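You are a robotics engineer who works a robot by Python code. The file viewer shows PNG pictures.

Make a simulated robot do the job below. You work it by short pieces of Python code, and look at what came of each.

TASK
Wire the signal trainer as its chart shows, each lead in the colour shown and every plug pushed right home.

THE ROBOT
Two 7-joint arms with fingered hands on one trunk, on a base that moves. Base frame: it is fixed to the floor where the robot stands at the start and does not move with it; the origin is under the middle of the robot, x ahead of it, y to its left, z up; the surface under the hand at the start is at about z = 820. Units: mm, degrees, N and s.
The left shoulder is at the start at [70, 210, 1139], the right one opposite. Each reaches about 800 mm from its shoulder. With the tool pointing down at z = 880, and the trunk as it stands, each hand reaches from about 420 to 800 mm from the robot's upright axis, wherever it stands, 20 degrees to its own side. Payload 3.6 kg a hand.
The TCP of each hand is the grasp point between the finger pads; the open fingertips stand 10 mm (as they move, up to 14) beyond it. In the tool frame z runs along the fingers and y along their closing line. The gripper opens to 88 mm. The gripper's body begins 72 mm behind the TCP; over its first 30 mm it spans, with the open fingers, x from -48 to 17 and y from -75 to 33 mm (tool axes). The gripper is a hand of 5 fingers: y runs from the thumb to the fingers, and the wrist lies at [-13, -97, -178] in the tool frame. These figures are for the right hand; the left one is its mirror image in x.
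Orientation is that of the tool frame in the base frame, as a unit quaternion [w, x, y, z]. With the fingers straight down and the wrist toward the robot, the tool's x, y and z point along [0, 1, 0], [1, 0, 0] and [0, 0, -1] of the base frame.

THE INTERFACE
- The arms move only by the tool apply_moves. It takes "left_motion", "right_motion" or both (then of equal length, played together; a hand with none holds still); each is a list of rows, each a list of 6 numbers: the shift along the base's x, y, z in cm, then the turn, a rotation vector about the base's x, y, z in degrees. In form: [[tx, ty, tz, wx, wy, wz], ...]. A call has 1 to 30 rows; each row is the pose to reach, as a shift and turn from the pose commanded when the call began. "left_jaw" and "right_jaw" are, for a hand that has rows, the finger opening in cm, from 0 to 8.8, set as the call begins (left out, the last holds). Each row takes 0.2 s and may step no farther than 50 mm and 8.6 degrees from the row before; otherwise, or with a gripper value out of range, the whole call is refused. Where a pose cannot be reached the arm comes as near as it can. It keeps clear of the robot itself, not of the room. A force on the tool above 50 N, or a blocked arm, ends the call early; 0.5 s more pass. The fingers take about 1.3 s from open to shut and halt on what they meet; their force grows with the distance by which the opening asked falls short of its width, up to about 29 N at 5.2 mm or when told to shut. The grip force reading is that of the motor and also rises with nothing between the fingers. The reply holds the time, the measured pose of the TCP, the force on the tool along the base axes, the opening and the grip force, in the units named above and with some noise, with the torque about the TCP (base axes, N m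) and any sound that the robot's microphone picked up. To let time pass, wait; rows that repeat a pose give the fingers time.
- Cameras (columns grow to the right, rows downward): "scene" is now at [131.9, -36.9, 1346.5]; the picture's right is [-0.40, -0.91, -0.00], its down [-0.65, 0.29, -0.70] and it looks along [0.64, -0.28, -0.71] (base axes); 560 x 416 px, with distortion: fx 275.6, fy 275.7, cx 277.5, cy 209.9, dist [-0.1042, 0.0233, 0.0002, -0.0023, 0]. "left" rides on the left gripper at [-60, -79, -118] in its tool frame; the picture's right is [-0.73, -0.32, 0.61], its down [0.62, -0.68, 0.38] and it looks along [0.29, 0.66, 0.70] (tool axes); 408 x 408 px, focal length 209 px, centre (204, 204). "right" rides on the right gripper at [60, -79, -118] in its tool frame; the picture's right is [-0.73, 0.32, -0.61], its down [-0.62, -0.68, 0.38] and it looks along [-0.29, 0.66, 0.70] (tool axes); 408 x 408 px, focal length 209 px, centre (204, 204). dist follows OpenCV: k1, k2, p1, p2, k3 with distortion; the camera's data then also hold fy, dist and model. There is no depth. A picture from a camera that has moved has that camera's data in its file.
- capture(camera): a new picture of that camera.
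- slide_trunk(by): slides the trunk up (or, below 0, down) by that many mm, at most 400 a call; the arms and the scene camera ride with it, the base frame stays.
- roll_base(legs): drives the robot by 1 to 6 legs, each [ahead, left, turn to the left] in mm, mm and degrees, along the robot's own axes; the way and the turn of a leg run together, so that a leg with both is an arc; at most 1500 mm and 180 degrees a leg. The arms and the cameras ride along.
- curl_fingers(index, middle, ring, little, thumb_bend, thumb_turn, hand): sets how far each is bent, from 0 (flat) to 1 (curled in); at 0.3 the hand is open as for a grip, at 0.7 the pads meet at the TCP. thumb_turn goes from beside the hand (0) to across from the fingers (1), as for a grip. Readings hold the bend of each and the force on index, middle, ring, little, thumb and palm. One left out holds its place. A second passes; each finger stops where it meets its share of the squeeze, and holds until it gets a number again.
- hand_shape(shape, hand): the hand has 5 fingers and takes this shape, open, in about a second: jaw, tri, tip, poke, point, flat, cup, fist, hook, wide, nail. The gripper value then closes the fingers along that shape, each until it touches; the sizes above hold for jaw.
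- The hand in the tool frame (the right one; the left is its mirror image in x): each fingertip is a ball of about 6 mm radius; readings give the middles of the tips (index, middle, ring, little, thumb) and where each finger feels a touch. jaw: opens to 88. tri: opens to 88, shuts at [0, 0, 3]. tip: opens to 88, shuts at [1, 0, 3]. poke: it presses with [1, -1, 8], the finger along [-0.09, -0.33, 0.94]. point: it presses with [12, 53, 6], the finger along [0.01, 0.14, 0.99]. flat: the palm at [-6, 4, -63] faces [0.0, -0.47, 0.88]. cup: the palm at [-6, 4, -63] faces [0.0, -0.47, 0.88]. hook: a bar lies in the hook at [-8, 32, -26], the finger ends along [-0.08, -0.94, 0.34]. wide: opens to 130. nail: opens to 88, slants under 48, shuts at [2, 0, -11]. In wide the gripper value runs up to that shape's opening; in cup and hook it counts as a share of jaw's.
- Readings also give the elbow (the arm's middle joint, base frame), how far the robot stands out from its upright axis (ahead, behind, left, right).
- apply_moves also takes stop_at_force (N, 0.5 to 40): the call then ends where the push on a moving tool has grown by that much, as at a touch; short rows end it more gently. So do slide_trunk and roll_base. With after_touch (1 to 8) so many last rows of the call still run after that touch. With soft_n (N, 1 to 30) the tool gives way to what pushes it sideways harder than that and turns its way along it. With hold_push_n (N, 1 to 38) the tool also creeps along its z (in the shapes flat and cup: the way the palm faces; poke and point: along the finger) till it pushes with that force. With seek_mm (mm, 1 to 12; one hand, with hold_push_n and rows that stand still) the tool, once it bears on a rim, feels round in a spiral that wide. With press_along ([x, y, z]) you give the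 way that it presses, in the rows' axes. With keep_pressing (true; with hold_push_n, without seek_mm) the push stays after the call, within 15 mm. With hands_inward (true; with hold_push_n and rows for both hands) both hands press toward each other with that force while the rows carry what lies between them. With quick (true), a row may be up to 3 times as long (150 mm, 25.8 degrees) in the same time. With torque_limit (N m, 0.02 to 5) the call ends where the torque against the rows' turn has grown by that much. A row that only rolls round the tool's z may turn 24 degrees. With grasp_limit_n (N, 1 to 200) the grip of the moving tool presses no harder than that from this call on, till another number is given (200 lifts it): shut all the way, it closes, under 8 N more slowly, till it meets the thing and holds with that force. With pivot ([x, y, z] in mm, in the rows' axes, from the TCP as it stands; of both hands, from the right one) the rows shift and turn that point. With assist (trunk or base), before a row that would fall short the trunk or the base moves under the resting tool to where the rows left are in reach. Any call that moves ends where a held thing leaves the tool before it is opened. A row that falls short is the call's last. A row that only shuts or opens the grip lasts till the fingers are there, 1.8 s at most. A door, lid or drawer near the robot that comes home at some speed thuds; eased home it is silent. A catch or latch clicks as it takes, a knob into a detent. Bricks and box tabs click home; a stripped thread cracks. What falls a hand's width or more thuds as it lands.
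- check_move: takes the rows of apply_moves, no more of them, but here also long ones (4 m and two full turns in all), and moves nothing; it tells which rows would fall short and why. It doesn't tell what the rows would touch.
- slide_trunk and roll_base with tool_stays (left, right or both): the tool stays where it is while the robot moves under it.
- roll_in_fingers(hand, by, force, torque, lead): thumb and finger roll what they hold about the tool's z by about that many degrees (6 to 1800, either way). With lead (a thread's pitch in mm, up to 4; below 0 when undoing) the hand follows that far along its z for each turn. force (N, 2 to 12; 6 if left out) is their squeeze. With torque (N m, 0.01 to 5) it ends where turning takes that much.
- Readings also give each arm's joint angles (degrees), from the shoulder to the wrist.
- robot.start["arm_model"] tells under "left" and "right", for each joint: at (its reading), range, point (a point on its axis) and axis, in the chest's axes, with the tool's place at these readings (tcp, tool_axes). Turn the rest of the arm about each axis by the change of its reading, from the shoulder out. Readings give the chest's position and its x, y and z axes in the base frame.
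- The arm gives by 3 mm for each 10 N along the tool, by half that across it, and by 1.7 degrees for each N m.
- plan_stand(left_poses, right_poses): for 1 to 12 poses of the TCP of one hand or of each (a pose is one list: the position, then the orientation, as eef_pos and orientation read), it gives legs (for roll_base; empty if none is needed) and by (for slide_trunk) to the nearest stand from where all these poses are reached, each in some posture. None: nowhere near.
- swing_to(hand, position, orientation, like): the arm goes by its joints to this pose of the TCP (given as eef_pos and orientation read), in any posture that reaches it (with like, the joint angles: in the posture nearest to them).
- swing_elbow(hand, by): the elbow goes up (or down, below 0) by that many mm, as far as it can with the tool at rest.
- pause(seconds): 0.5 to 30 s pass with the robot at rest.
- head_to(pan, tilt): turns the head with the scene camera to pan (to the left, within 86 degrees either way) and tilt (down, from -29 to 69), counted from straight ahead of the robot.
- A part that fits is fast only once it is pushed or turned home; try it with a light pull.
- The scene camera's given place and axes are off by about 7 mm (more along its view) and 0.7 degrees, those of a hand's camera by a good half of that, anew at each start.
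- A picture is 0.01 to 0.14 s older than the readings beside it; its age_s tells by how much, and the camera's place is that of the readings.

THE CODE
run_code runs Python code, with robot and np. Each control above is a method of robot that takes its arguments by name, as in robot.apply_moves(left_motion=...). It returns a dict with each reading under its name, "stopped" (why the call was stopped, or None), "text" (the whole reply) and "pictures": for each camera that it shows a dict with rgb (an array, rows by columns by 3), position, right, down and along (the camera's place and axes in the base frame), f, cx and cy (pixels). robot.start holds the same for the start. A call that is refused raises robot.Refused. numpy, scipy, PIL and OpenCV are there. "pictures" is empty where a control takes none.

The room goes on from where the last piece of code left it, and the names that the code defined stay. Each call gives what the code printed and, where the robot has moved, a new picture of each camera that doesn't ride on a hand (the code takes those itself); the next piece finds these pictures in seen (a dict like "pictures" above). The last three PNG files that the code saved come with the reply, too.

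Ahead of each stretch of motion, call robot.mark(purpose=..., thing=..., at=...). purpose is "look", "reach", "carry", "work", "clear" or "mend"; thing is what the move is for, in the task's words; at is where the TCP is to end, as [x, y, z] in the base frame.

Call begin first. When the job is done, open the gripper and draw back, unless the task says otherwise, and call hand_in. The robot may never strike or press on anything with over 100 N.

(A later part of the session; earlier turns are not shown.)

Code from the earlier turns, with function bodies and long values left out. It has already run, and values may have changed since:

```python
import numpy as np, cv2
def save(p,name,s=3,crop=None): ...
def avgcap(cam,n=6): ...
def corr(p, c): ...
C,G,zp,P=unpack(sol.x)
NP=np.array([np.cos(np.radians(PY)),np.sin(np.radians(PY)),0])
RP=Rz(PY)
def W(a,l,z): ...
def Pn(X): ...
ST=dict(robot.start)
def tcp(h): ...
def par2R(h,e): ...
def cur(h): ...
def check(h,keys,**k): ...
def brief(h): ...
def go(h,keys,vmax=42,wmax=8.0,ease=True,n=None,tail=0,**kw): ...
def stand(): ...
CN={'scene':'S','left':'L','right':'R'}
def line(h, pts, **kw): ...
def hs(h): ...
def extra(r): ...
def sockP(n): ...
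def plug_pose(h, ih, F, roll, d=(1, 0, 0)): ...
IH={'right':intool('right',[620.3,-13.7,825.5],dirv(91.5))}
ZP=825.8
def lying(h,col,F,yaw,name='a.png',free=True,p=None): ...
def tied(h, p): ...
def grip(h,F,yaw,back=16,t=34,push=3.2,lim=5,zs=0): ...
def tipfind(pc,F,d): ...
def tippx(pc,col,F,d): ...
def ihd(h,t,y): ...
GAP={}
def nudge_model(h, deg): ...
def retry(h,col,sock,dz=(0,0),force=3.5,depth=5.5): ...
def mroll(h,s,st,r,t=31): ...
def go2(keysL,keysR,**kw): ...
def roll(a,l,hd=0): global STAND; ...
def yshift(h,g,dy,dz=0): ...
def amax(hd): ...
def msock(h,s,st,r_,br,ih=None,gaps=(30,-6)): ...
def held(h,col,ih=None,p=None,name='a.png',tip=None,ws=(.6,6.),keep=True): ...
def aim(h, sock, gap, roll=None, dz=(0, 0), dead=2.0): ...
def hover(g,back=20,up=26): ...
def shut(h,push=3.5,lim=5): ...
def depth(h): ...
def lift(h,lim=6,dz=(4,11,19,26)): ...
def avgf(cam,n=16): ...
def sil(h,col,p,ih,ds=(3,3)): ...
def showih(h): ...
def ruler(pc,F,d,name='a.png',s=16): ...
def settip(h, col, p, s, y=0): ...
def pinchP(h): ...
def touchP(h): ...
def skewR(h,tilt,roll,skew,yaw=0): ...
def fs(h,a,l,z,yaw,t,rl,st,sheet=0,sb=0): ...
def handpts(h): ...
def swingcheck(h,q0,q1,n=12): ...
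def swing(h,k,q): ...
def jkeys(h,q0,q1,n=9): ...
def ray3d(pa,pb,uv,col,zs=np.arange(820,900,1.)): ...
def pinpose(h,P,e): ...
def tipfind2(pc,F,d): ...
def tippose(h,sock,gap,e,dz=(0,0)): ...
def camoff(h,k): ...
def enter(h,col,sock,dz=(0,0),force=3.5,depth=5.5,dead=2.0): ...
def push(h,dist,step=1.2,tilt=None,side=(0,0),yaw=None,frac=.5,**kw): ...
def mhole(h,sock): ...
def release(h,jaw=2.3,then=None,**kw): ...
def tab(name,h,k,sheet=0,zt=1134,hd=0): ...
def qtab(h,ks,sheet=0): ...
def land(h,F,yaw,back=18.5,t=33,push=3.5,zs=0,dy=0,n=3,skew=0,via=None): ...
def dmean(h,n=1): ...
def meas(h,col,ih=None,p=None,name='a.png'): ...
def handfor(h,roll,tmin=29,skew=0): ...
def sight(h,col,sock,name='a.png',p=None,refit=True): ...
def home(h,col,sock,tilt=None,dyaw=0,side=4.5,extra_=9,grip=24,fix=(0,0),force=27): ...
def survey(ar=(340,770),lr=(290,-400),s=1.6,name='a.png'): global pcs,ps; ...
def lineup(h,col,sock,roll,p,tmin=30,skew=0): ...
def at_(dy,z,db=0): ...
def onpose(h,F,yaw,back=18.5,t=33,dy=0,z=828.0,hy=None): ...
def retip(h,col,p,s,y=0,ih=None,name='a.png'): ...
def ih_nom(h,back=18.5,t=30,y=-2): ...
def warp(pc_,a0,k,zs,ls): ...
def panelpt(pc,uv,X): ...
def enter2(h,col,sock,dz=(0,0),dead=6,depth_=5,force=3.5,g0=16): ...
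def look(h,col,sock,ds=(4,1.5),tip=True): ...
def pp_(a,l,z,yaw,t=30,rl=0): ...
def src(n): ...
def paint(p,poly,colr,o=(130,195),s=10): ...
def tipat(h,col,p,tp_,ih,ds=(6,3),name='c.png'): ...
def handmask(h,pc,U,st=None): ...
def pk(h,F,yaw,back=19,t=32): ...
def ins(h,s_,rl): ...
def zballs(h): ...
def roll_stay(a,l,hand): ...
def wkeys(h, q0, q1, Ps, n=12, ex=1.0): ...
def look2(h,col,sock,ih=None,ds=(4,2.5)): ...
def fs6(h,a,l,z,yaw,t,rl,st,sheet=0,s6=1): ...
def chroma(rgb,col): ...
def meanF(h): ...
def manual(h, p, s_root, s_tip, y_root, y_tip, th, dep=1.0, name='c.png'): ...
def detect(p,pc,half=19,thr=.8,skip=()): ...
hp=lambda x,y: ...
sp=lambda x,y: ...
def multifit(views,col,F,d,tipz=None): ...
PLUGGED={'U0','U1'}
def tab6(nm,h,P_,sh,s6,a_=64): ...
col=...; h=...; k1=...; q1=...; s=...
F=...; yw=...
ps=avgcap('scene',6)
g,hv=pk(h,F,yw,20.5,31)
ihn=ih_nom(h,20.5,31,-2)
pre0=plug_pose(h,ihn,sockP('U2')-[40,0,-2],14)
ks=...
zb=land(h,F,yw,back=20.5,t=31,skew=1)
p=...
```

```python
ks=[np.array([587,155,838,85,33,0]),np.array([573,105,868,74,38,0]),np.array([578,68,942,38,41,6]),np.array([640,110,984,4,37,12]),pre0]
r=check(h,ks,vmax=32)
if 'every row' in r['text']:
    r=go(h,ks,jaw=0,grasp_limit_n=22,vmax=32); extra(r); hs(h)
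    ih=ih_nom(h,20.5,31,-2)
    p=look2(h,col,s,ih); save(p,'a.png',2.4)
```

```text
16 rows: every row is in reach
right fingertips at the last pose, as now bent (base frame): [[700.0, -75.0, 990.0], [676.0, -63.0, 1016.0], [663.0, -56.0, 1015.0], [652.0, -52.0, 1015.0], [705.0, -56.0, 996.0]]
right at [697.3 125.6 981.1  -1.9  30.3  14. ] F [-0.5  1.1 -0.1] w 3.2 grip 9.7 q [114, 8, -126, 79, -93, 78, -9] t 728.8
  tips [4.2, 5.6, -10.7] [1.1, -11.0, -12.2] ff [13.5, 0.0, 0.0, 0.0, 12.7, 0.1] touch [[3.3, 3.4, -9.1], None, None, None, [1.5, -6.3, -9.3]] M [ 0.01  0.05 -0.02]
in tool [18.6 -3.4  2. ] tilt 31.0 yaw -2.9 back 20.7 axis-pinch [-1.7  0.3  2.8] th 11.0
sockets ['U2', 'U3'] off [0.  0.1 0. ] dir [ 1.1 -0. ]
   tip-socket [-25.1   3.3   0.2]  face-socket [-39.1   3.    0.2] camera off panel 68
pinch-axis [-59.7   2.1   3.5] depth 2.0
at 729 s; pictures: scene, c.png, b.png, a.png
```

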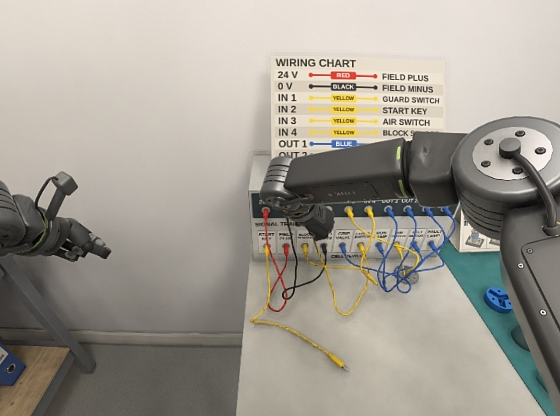

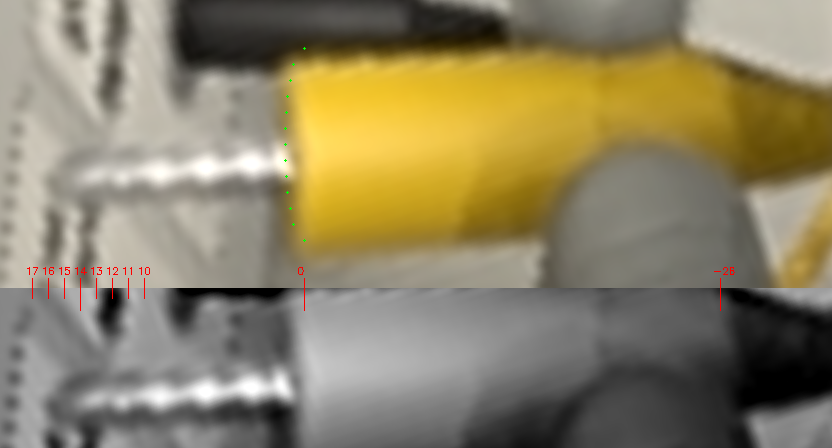

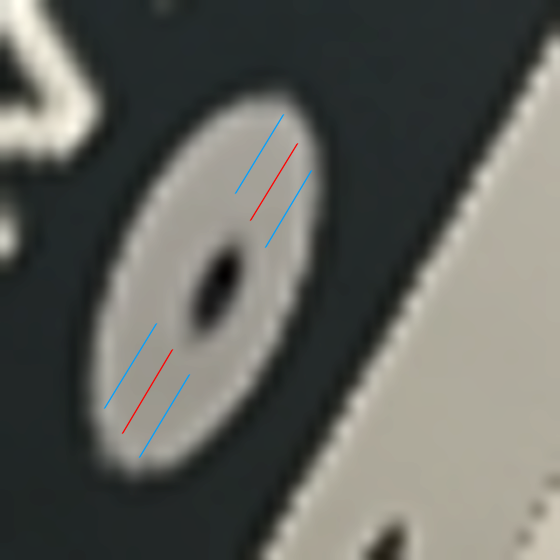

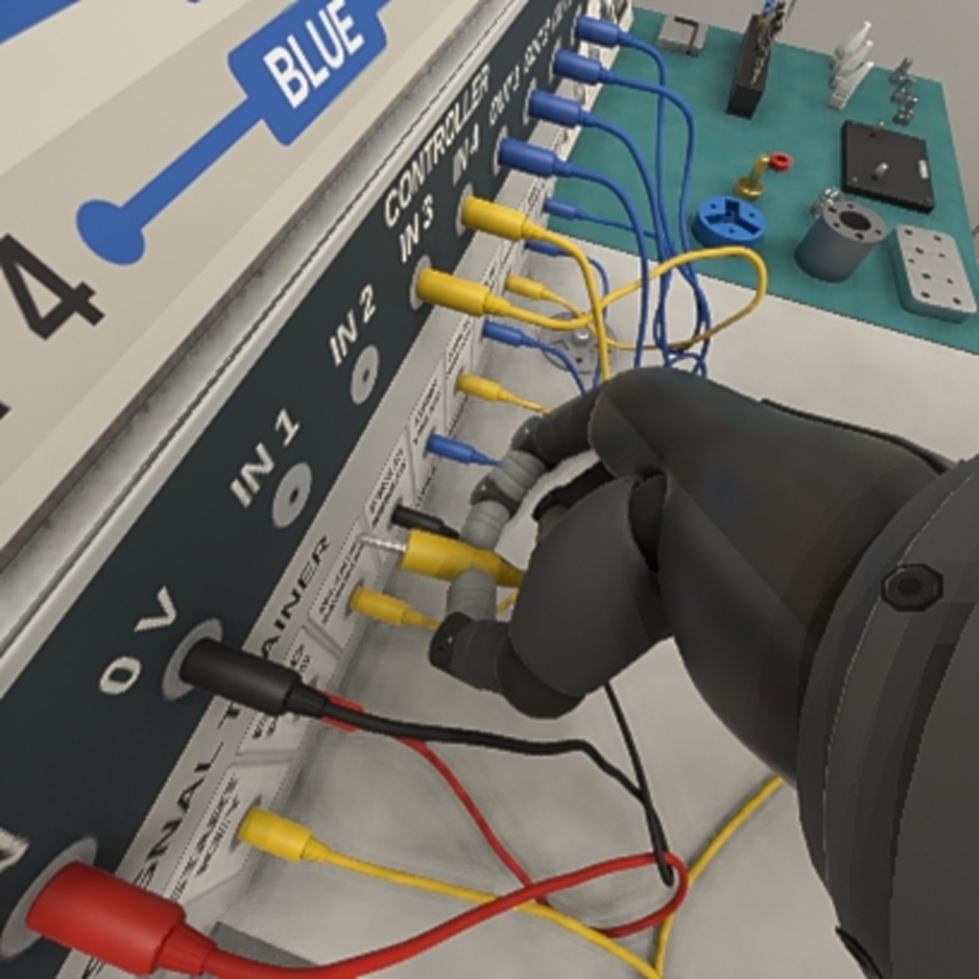

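```python
ih_b=IH[h]
settip(h,col,p,15.3,2.0)
pc=corr(tied(h,p),C[CN[h]]); pp,R=tcp(h); Fw,dw=pp+R@IH[h][0],R@IH[h][1]; ruler(pc,Fw,dw,'c.png'); _=sight(h,col,s,p=p,refit=False)
```

```text
in tool [19.7 -5.8  0.3] tilt 28.4 yaw -9.4 back 20.8 axis-pinch [-1.   0.3  2. ] th 5.6
sockets ['U2', 'U3'] off [0.  0.1 0. ] dir [6.8 4. ]
   tip-socket [-25.1   6.4   3.7]  face-socket [-39.    4.8   2.7] camera off panel 68
at 729 s; pictures: c.png, a.png
```

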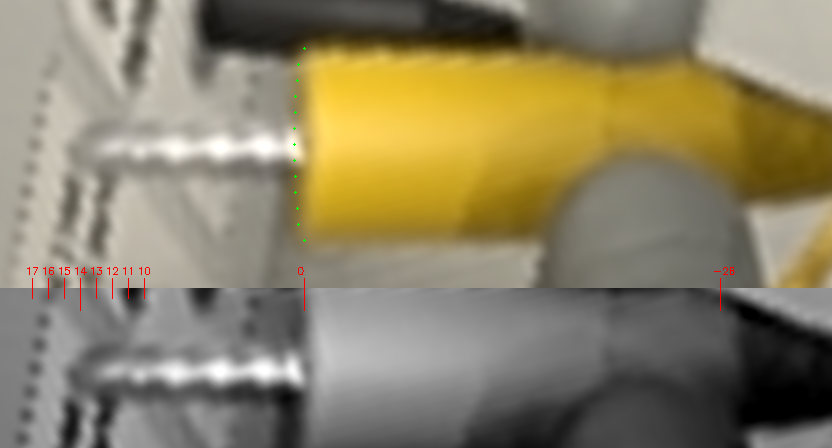

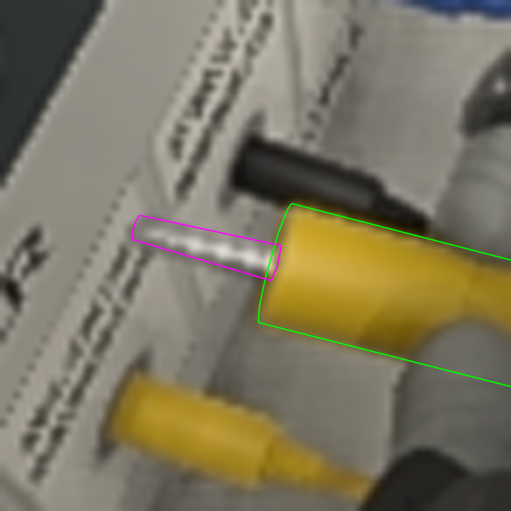

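```python
e=handfor(h,14,29,0); k=tippose(h,s,19,e); print(k.round(1)); qtab(h,[k,tippose(h,s,-8,e)],0)
r=check(h,[k,tippose(h,s,-8,e)],vmax=9)
if 'every row' in r['text']:
    r=go(h,[k],vmax=9); hs(h); p=look2(h,col,s)
```

```text
[716.9 123.1 978.1  -9.6  29.   13.4]
[717. 123. 978. -10.  29.  13.] 6 [ 116.   -2. -138.   65.  -77.   75.  -12.]
[744. 123. 978. -10.  29.  13.] 5 [ 112.   -6. -142.   53.  -73.   74.  -20.]
7 rows: every row is in reach
right fingertips at the last pose, as now bent (base frame): [[746.0, -89.0, 989.0], [720.0, -75.0, 1017.0], [707.0, -66.0, 1016.0], [697.0, -62.0, 1016.0], [749.0, -72.0, 991.0]]
right at [715.8 122.8 978.8  -9.5  29.2  13.3] F [ 0.6 -0.3 -0.5] w 3.2 grip 10.3 q [112, 2, -129, 66, -86, 80, -10] t 730.4
  tips [6.1, 5.5, -9.3] [2.8, -9.9, -10.7] ff [9.1, 0.0, 0.1, 0.0, 9.0, 0.1] touch [[4.5, 2.8, -9.0], None, None, None, [2.7, -6.3, -9.8]] M [ 0.01 -0.01  0.  ]
in tool [19.5 -4.7  1.9] tilt 27.8 yaw -8.5 back 19.0 axis-pinch [-1.6  0.3  3.2] th 5.6
sockets ['U2', 'U3'] off [-1.  -0.9 -0.1] dir [-1.6  3.4]
   tip-socket [-4.6 -0.4 -0.7]  face-socket [-18.6   0.   -1.6] camera off panel 40
pinch-axis [-37.7   0.    0.9] depth 1.0
at 730 s; pictures: scene, a.png, c.png, b.png
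```

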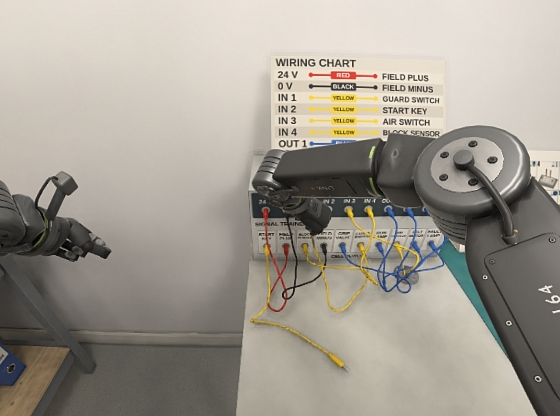

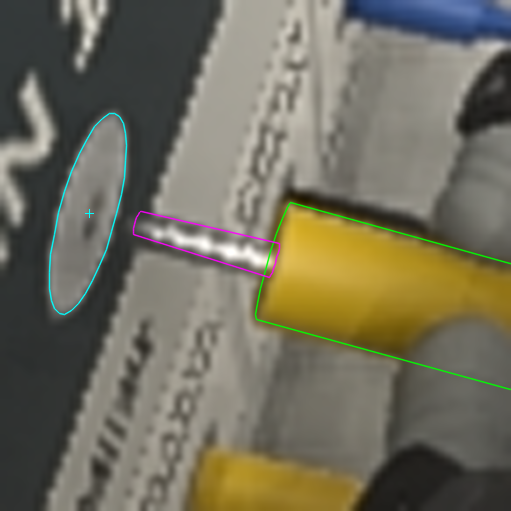

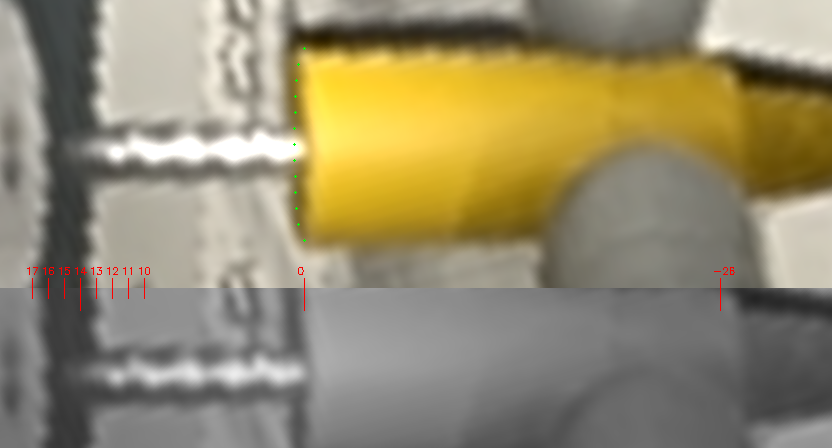

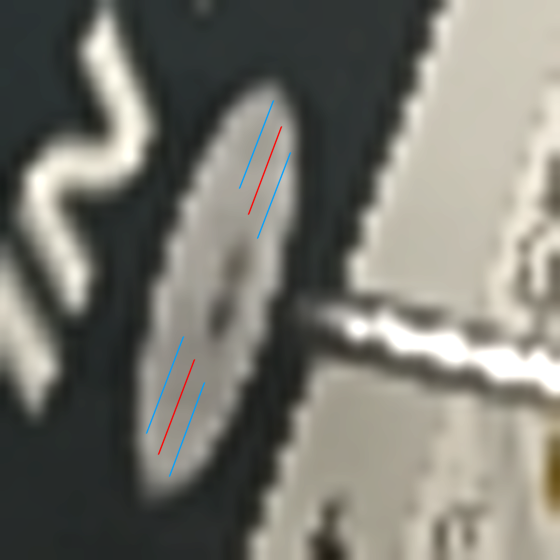

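```python
ih_c=IH[h]
settip(h,col,p,14.5,0.35); _=sight(h,col,s,p=p,refit=False)
p=enter2(h,col,s,(0,0),dead=4,g0=16.5); print(GAP[h])
```

```text
in tool [19.9 -5.3  1.4] tilt 25.8 yaw -10.4 back 19.1 axis-pinch [-1.5  0.3  3.2] th 3.0
sockets ['U2', 'U3'] off [-1.  -0.9 -0.1] dir [-0.1  5.7]
   tip-socket [-4.4  0.4  0.6]  face-socket [-18.4   0.5  -0.8] camera off panel 40
STOPPED: stopped in row 7 (right hand): the force on the tool changed by as much as was asked; the commanded pose now lies on the row's line, as far along as the tool got
right at [721.5 121.5 979.8  -9.7  27.5  12.8] F [-0.1  0.2  0.5] w 4.1 grip 14.8 q [112, 1, -130, 62, -84, 81, -14] t 732.4
  tips [2.8, 6.2, -10.2] [4.7, -11.4, -11.6] ff [13.6, 0.0, 0.0, 0.0, 13.1, 0.0] touch [[3.6, 3.1, -8.2], None, None, None, [4.2, -7.6, -10.4]] M [-0.   -0.02 -0.03]
  > stopped in row 7 (right hand): the force on the tool changed by as much as was asked; the commanded pose now lies on the row's line, as far along as the tool got
in tool [20.6 -1.2  0.2] tilt 24.3 yaw 3.2 back 20.0 axis-pinch [-1.3  0.3  2.9] th 9.0
sockets ['U2', 'U3'] off [-0.1 -1.5  1.2] dir [-13.5   2.4]
   tip-socket [-0.4 -7.6 -0.6]  face-socket [-14.   -4.4  -1.2] camera off panel 31
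pinch-axis [-33.7  -0.1   1.2] depth 1.3
[-14.03  -4.38  -1.19]
at 733 s; pictures: scene, a.png, b.png
```

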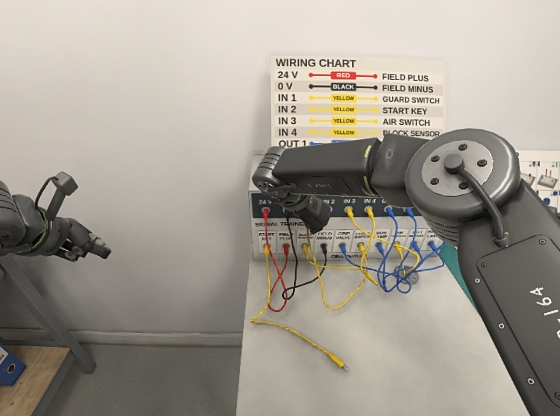

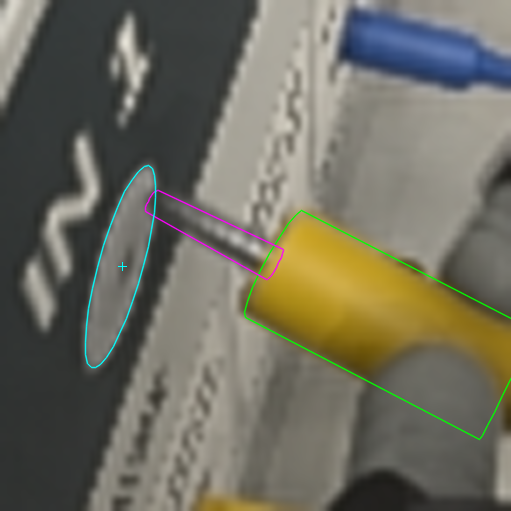

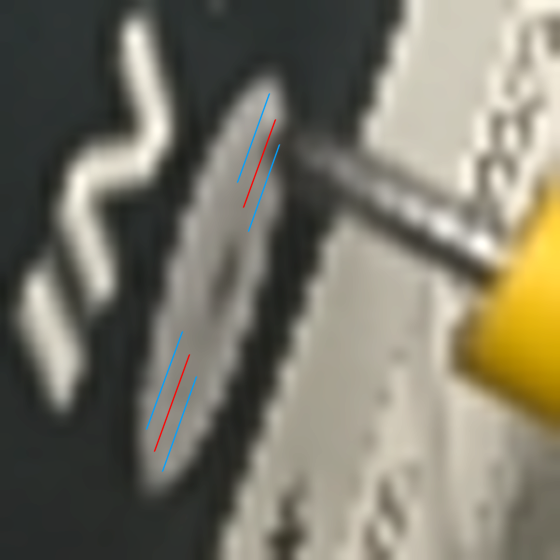

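```python
p=look2(h,col,s); save(p,'a.png',2.4)
```

```text
in tool [20.2 -1.9  0.9] tilt 24.6 yaw 1.2 back 19.9 axis-pinch [-1.6  0.3  3.5] th 8.1
sockets ['U2', 'U3'] off [ 0.3 -1.6  1.4] dir [-11.5   2.5]
   tip-socket [-0.6 -6.3 -1.4]  face-socket [-14.3  -3.5  -2. ] camera off panel 31
pinch-axis [-34.   -0.1   1. ] depth 1.3
at 733 s; pictures: c.png, b.png, a.png
```

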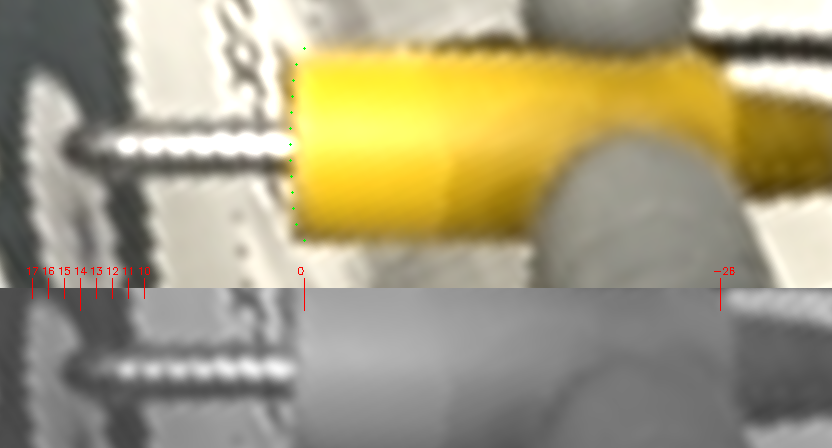

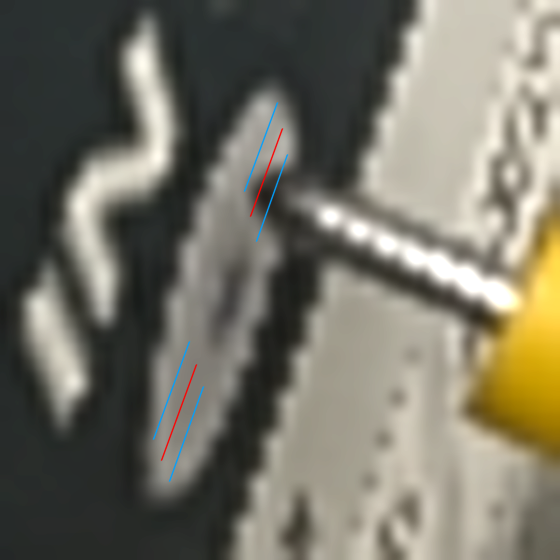

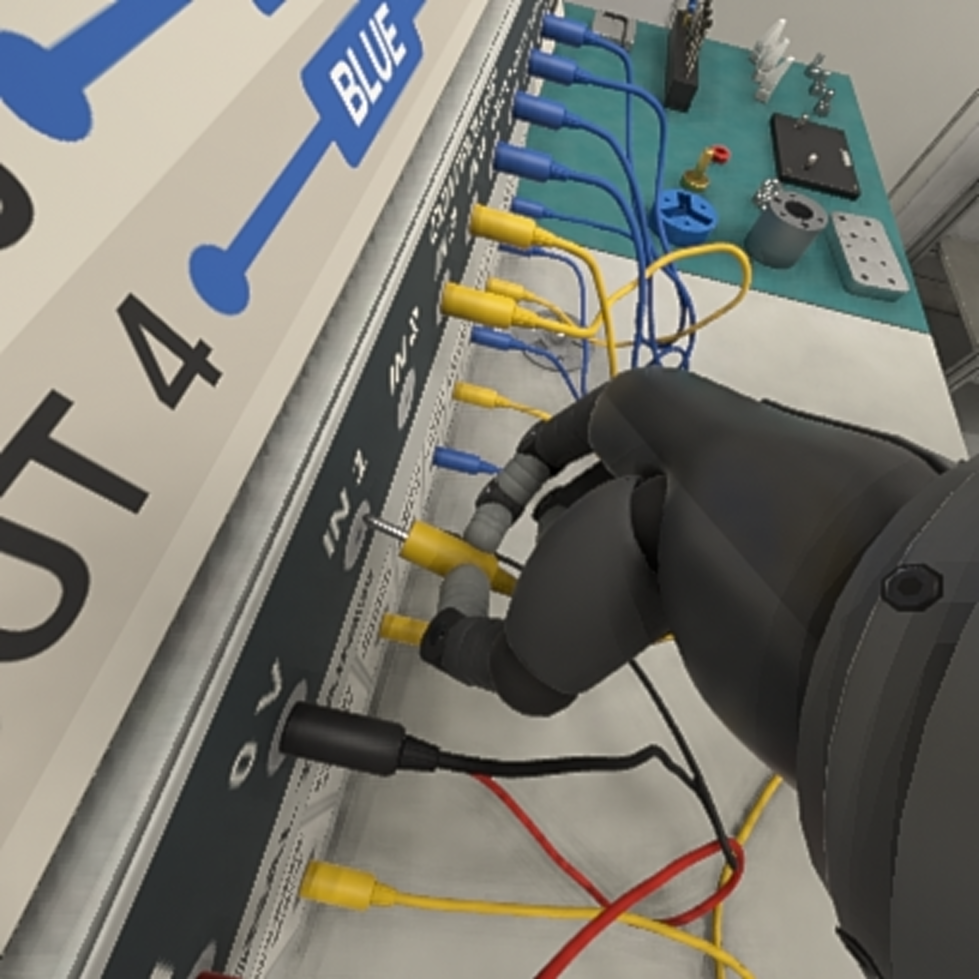

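```python
robot.mark(purpose='mend',thing='yellow plug re-aimed at IN 1',at=list(W(718,124,980)))
c=cur(h); e=handfor(h,13,28,0); k=tippose(h,s,17.5,e); print(c.round(1),k.round(1))
mid=(c+k)/2; mid[0]-=2
r=go(h,[mid,k],vmax=5,wmax=3); hs(h); p=look2(h,col,s)
```

```text
[721.5 121.5 979.8  -9.7  27.5  12.8] [718.1 121.8 980.9   1.2  28.   13.1]
right at [718.9 124.  980.5   0.9  28.1  13.1] F [ 0.2 -0.6 -0.3] w 3.8 grip 10.1 q [114, 5, -130, 71, -88, 74, -18] t 734.5
  tips [4.6, 6.5, -10.4] [3.8, -11.3, -10.9] ff [9.3, 0.0, 0.1, 0.0, 9.0, 0.1] touch [[5.5, 3.1, -8.6], None, None, None, [4.2, -7.5, -8.7]] M [ 0.    0.   -0.01]
in tool [20.2 -1.7  1.2] tilt 24.3 yaw 1.2 back 19.5 axis-pinch [-1.7  0.3  3.8] th 7.9
sockets ['U2', 'U3'] off [ 0.7 -0.1  0.3] dir [-1.2  3.3]
   tip-socket [-3.   0.4  0.5]  face-socket [-16.9   0.7  -0.3] camera off panel 45
pinch-axis [-36.6   0.5   2.6] depth 1.4
at 735 s; pictures: scene, a.png, c.png, b.png
```

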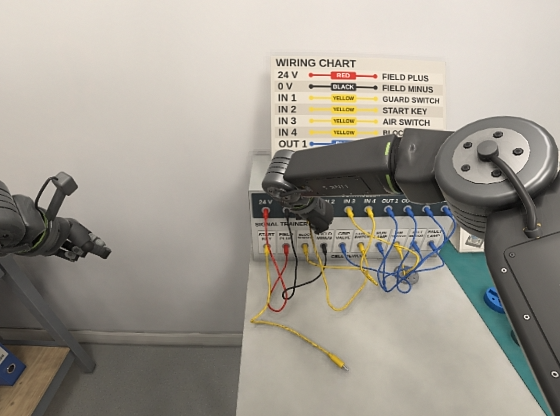

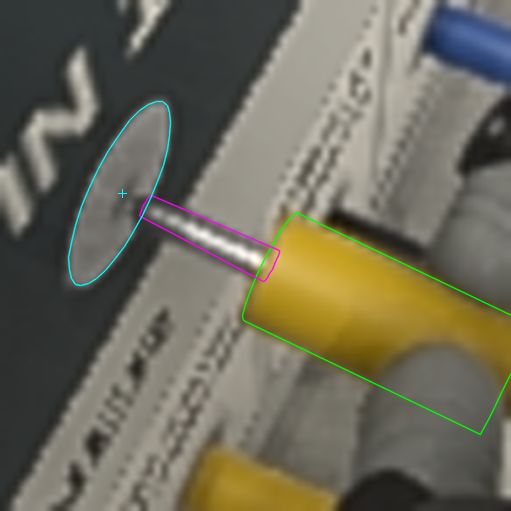

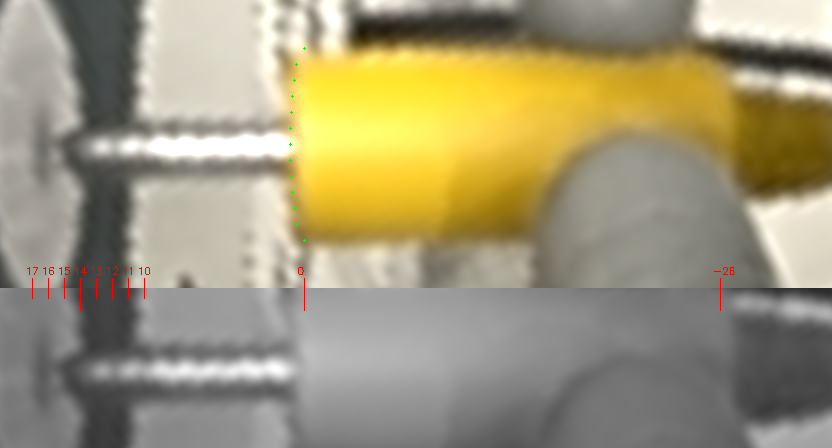

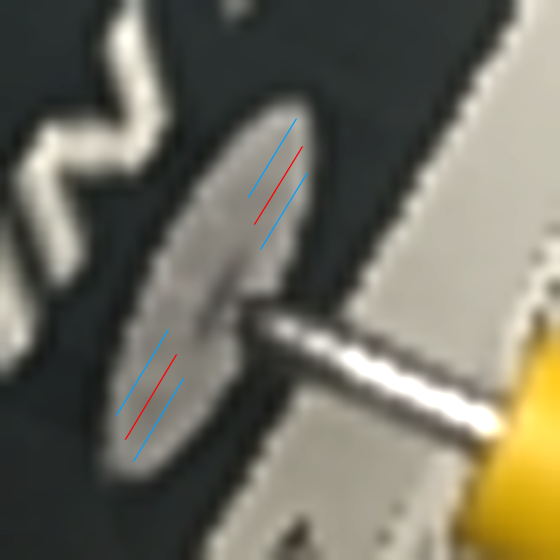

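```python
robot.mark(purpose='work',thing='yellow plug into IN 1',at=list(W(727,124,980)))
p=enter2(h,col,s,(0,0),dead=5,g0=16.0,force=3); print(GAP[h])
```

```text
STOPPED: stopped in row 7 (right hand): the force on the tool changed by as much as was asked; the commanded pose now lies on the row's line, as far along as the tool got
right at [722.4 122.  978.4   0.8  27.9  13.1] F [-0.3 -0.1 -0.4] w 3.7 grip 13.5 q [114, 5, -130, 70, -88, 74, -19] t 736.5
  tips [3.5, 5.1, -10.0] [3.2, -11.3, -11.5] ff [12.1, 0.0, 0.1, 0.1, 12.0, 0.2] touch [[2.3, 2.9, -8.9], None, None, None, [1.4, -8.5, -9.7]] M [0.   0.03 0.  ]
  > stopped in row 7 (right hand): the force on the tool changed by as much as was asked; the commanded pose now lies on the row's line, as far along as the tool got
in tool [19.5 -2.2  0.3] tilt 24.3 yaw 1.7 back 19.3 axis-pinch [-1.4  0.3  3.1] th 7.8
sockets ['U2', 'U3'] off [-0.2 -1.3  0.1] dir [-1.7  3.2]
   tip-socket [ 0.4 -0.2 -0.9]  face-socket [-13.6   0.2  -1.7] camera off panel 40
pinch-axis [-33.1   0.3   0.7] depth 2.0
[-13.62   0.24  -1.67]
at 737 s; pictures: scene, a.png, b.png
```

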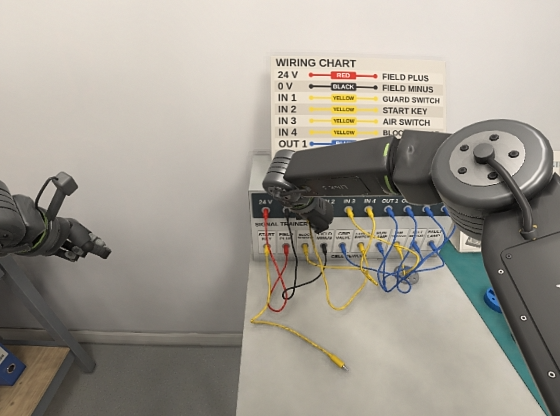

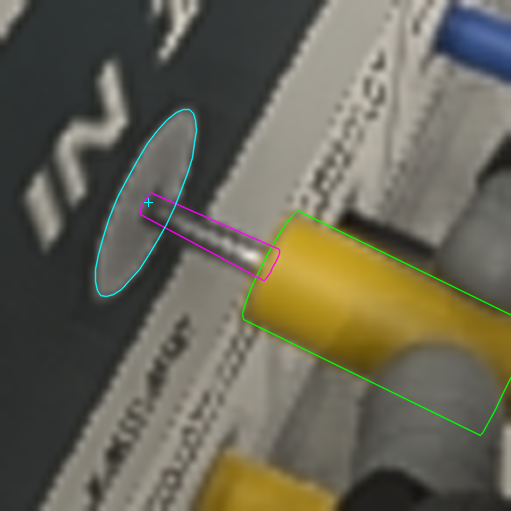

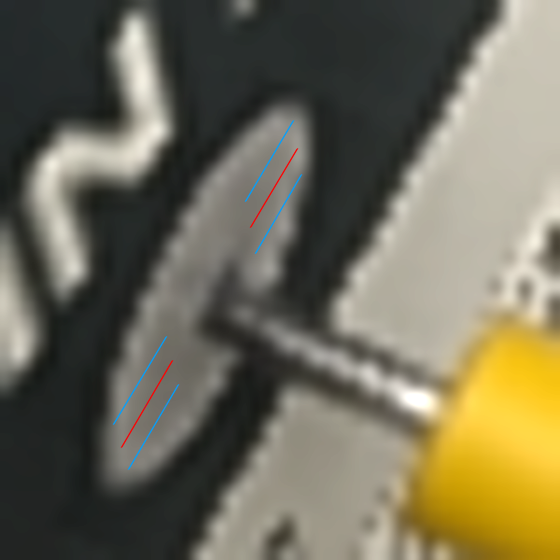

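```python
c=cur(h)
pts=[c+[0,.2*u,.45*u,0,0,0] for u in (1,2,3,3)]
r=line(h,pts,hold_push_n=3,press_along=list(NP)); hs(h); extra(r)
p=look2(h,col,s,ds=(4,1.5)); print(GAP[h])
```

```text
right at [722.9 122.3 981.8   0.8  27.9  13.1] F [-1.2 -0.9 -0.5] w 3.3 grip 9.6 q [114, 5, -130, 69, -88, 74, -19] t 737.6
  tips [3.5, 5.1, -10.0] [3.2, -11.3, -11.5] ff [9.8, 0.1, 0.0, 0.0, 8.8, 0.0] touch [[2.8, 2.9, -9.8], None, None, None, [2.4, -7.2, -10.7]] M [ 0.   -0.01 -0.04]
in tool [19.4 -2.3  0.5] tilt 24.2 yaw 1.3 back 19.3 axis-pinch [-1.5  0.3  3.4] th 7.6
sockets ['U2', 'U3'] off [-1.2 -1.1  1.2] dir [-1.3  3.3]
   tip-socket [2.  0.2 1.2]  face-socket [-12.    0.5   0.4] camera off panel 38
pinch-axis [-31.5   0.4   2.9] depth 0.8
[-11.99   0.55   0.37]
at 738 s; pictures: scene, a.png, c.png, b.png
```

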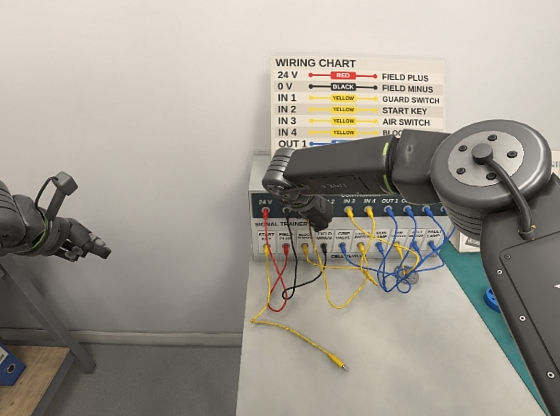

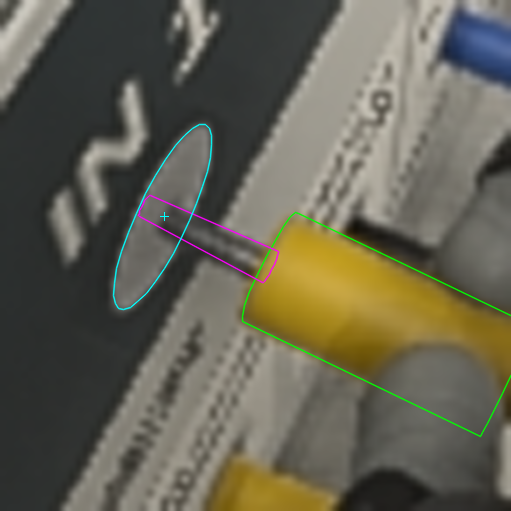

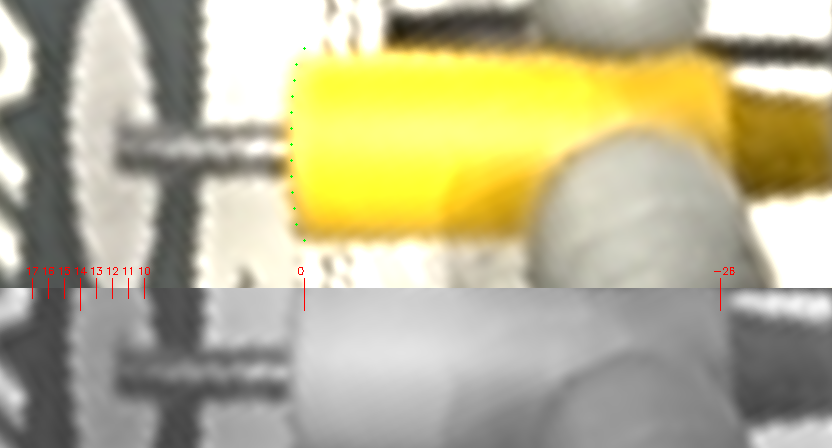

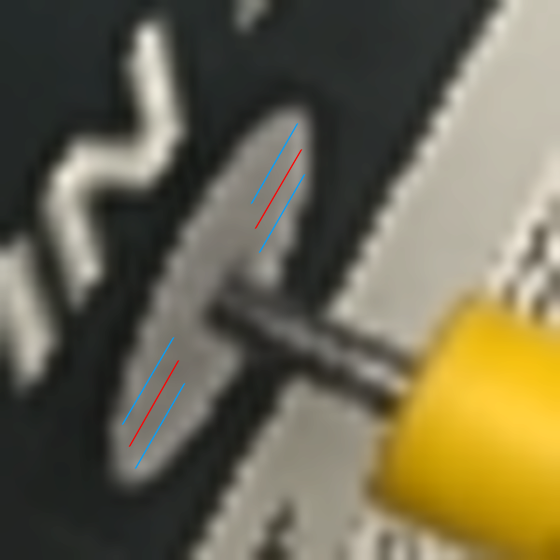

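```python
ok=home(h,col,s,tilt=27,dyaw=0,fix=(0,0.5)); print(ok,GAP[h])
```

```text
right at [738.8 124.1 983.5   0.5  27.2  13.1] F [-16.8  -7.4  -0.7] w 3.3 grip 24.2 q [111, 2, -129, 60, -86, 76, -25] t 740.3
  tips [3.2, 8.6, -9.1] [-0.1, -10.2, -12.2] ff [27.9, 0.1, 0.0, 0.0, 20.4, 0.1] touch [[2.9, 5.5, -5.8], None, None, None, [-0.8, -6.5, -9.2]] M [ 0.09 -0.08 -0.13]
  > heard: snap
M at hole [42. 29. -1.]
moved in hand [-3.8  2.3 -0.2] 2.2 deg sockets ['U3'] off [-1.2 -1.1  1.2] dir [-0.9  0.4]
   tip-socket [14.6  0.2 -0.1]  face-socket [ 0.6  0.4 -0.2] camera off panel 20
pinch-axis [-17.    0.2   3.2] 2.9
True [ 0.62  0.38 -0.21]
at 740 s; pictures: scene, a.png, b.png
```

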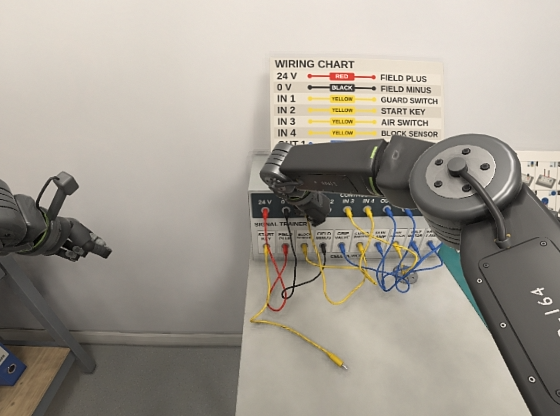

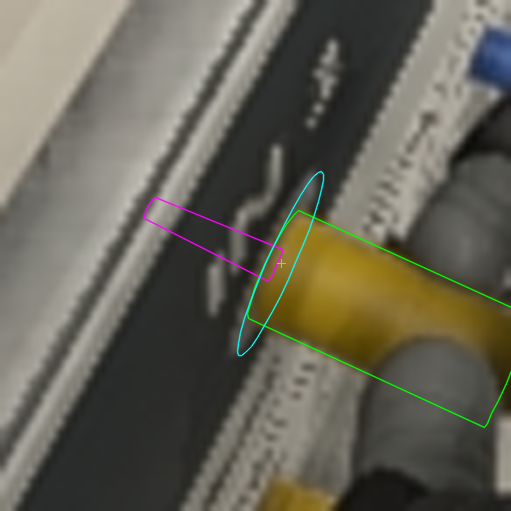

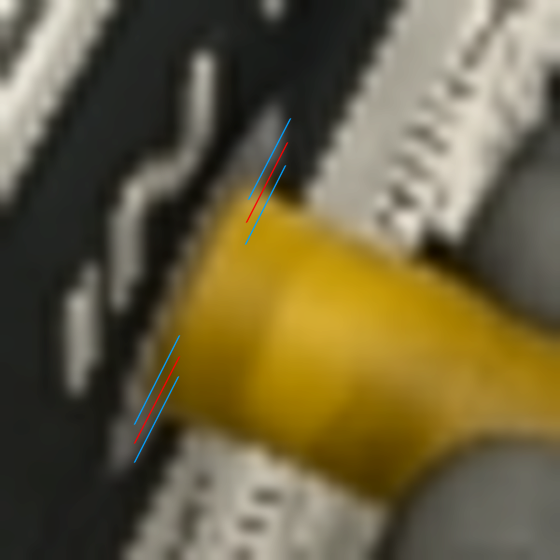

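```python
PLUGGED.add('U2')
ks=[np.array([660,90,1030,8,30,12]),np.array([590,0,1045,30,32,12]),np.array([552,-68,1048,45,33,12])]
qtab(h,ks,0)
r=check(h,[cur(h)+[-24,0,32,0,0,0]]+ks)
if 'every row' in r['text']:
    r=release(h,jaw=2.1,then=ks); brief('right')
    survey(); save(ps,'b.png',2.4)
```

```text
[ 660   90 1030    8   30   12] 11 [ 129.   15. -134.   95.  -89.   70.  -15.]
[ 590    0 1045   30   32   12] 14 [ 136.   49. -132.  121. -108.   67.  -34.]
[ 552  -68 1048   45   33   12] 15 [ 134.   76. -125.  126. -107.   66.  -67.]
9 rows: every row is in reach
right fingertips at the last pose, as now bent (base frame): [[522.0, -222.0, 1054.0], [494.0, -233.0, 1084.0], [480.0, -239.0, 1082.0], [471.0, -244.0, 1080.0], [510.0, -209.0, 1059.0]]
right at [737.7 123.7 982.4   0.9  27.3  13.1] F [ 1.3 -1.8  2.3] w 2.9 grip 24.8 q [112, 3, -129, 63, -87, 75, -24] t 741.3
right at [ 549.5  -68.1 1046.9   45.2   32.8   12. ] F [-0.  -0.2 -0.3] w 21.6 grip 0.0 q [137, 76, -128, 127, -107, 66, -67] t 745.5
right at [ 549.5  -68.1 1046.9   45.2   32.8   12. ] F [-0.  -0.2 -0.3] w 21.6 grip 0.0 q [137, 76, -128, 127, -107, 66, -67] t 745.5
at 746 s; pictures: scene, a.png, b.png
```

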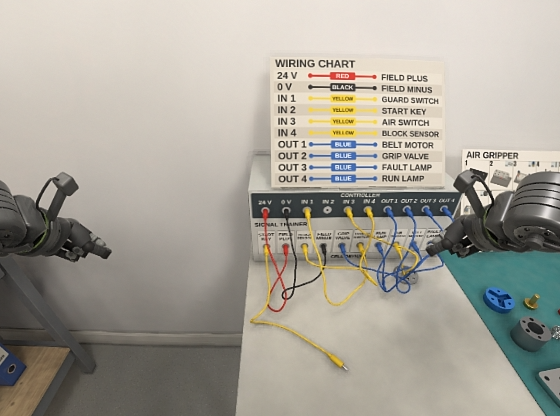

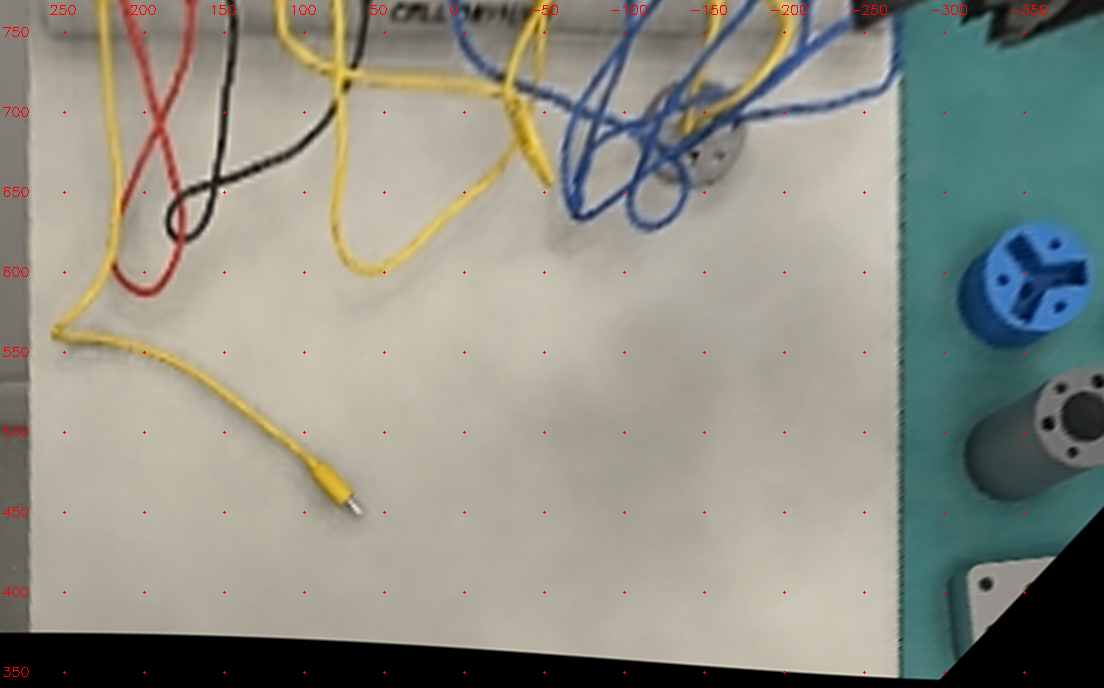

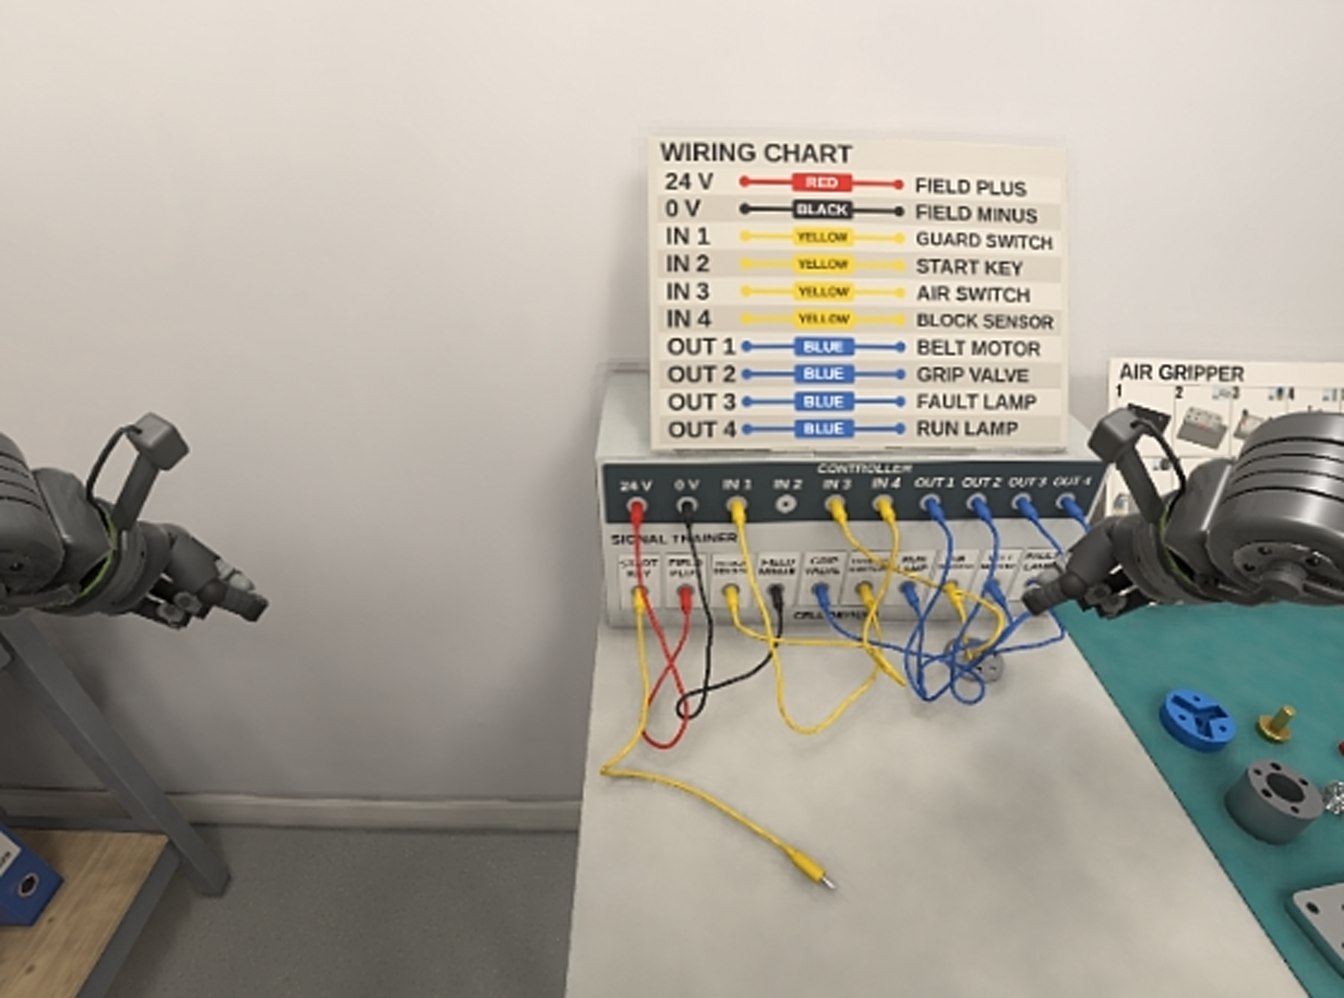

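```python
h='left'; s='U3'; col='yellow'
F=np.array([457,72,ZP]); yw=-135
g,hv=pk(h,F,yw,20.5,31); print(g.round(1),hv.round(1),stand())
ihn=ih_nom(h,20.5,31,-2)
pre0=plug_pose(h,ihn,sockP('U3')-[40,0,-2],13); endp=plug_pose(h,ihn,sockP('U3')+[6,0,0],13); print(pre0.round(1),endp.round(1))
mids=[np.array([480,85,880,-128,34,2]),np.array([520,60,940,-90,40,6]),np.array([580,55,980,-45,40,10]),np.array([645,68,990,-8,36,12])]
st0=np.array(stand())
for bl in (0,20,35,50,70):
    dl=bl-Pn(ST['chest position'])[1]; st=st0.copy(); st[:2]+=(RP@[0,dl,0])[:2]
    print(bl,[round(fs(h,*k,tuple(st),0)[0]) for k in [hv,g]+mids+[pre0,endp,endp+[0,0,0,8,-3,0],endp+[0,0,0,-8,3,0]]])
```

```text
[ 470.2   82.   818.2 -135.    31.     0. ] [ 484.3   96.1  860.2 -135.    31.     0. ] (119.7, 184.5, np.float64(-16.08785193985604), 1139.1)
[697.3  71.4 980.5   2.1  30.5  12.9] [743.3  71.4 978.5   2.1  30.5  12.9]
0 [0, 0, 15, 15, 18, 12, 9, 9, 4, 13]
20 [4, 5, 20, 15, 17, 11, 8, 8, 3, 13]
35 [7, 10, 24, 16, 19, 12, 9, 8, 2, 11]
50 [10, 15, 27, 17, 19, 12, 8, 7, 0, 12]
70 [15, 24, 27, 18, 19, 11, 7, 6, -4, 11]
at 746 s; pictures: none, as the robot has not moved
```

```python
for k in (g,hv,mids[0],mids[1],mids[2],mids[3],pre0):
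    R=RP.T@par2R(h,k[3:])
    print(k.round(),'wrist',(k[:3]+R@[13,-97,-178]).round(),'cam',(k[:3]+R@[-60,-79,-118]).round(),'body',(k[:3]+R@[15,-20,-90]).round())
print(cur('left').round(),Pn(ST['chest position']).round(1))
```

```text
[ 470.   82.  818. -135.   31.    0.] wrist [474. 223. 964.] cam [421. 144. 950.] body [498. 138. 888.]
[ 484.   96.  860. -135.   31.    0.] wrist [ 488.  237. 1006.] cam [435. 159. 992.] body [512. 152. 930.]
[ 480   85  880 -128   34    2] wrist [ 475.  229. 1024.] cam [ 431.  144. 1014.] body [505. 145. 947.]
[520  60 940 -90  40   6] wrist [ 437.  184. 1077.] cam [ 455.   90. 1077.] body [ 506.  129. 1001.]
[580  55 980 -45  40  10] wrist [ 440.   91. 1123.] cam [ 520.   37. 1121.] body [ 524.   97. 1042.]
[645  68 990  -8  36  12] wrist [ 522.   18. 1144.] cam [ 617.   21. 1134.] body [ 580.   71. 1057.]
[697.  71. 981.   2.  31.  13.] wrist [ 598.    6. 1145.] cam [ 691.   24. 1127.] body [ 639.   65. 1053.]
[ 551.  490. 1049.  -45.   33.   12.] [  65.7  209.9 1139.1]
at 746 s; pictures: none, as the robot has not moved
```

```python
robot.mark(purpose='reach',thing='free plug of the yellow START KEY lead',at=list(W(*g[:3])))
r=roll(64,46)
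ks=[np.array([520,200,975,-98,32,5]),hv]
qtab(h,ks+[g],0)
r=check(h,ks+[g])
if 'every row' in r['text']:
    r=go(h,ks,jaw=2.1); extra(r)
    p=avgcap(h,5); F,yw=lying(h,col,F,yw,p=p,free=False); save(p,'b.png',2.4)
```

```text
base [  62.2   47.6 1138.7] -0.6
left at [ 549.   325.3 1049.4  -45.2   32.8   12.1] F [ 0.9 -0.9 -0.8] w 21.7 grip 0.0 q [139, 78, -129, 128, -107, 67, -68] t 747.4
right at [ 546.9 -232.9 1045.9   45.    32.8   12.2] F [ 0.3  0.2 -0.4] w 21.6 grip 0.1 q [137, 76, -128, 127, -107, 66, -67] t 747.4
[520 200 975 -98  32   5] 18 [  53.   66.  -49.  126. -105.   60. -121.]
[ 484.   96.  860. -135.   31.    0.] 9 [  66.   52.  -86.  113.  -89.   38. -163.]
[ 470.   82.  818. -135.   31.    0.] 13 [  79.   47. -110.  111.  -90.   22. -159.]
15 rows: every row is in reach
left fingertips at the last pose, as now bent (base frame): [[487.0, -60.0, 828.0], [497.0, -31.0, 847.0], [509.0, -21.0, 847.0], [518.0, -15.0, 846.0], [471.0, -30.0, 829.0]]
left at [ 483.3   96.8  860.1 -134.8   31.3    0.1] F [-1.4  1.3 -0.2] w 21.7 grip 0.0 q [92, 49, -117, 114, -74, 22, -167] t 750.7
flat fit [458.1  72.6 825.8] [-136.2   -0. ] 0.092 -0.39
at 751 s; pictures: scene, a.png, b.png
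```

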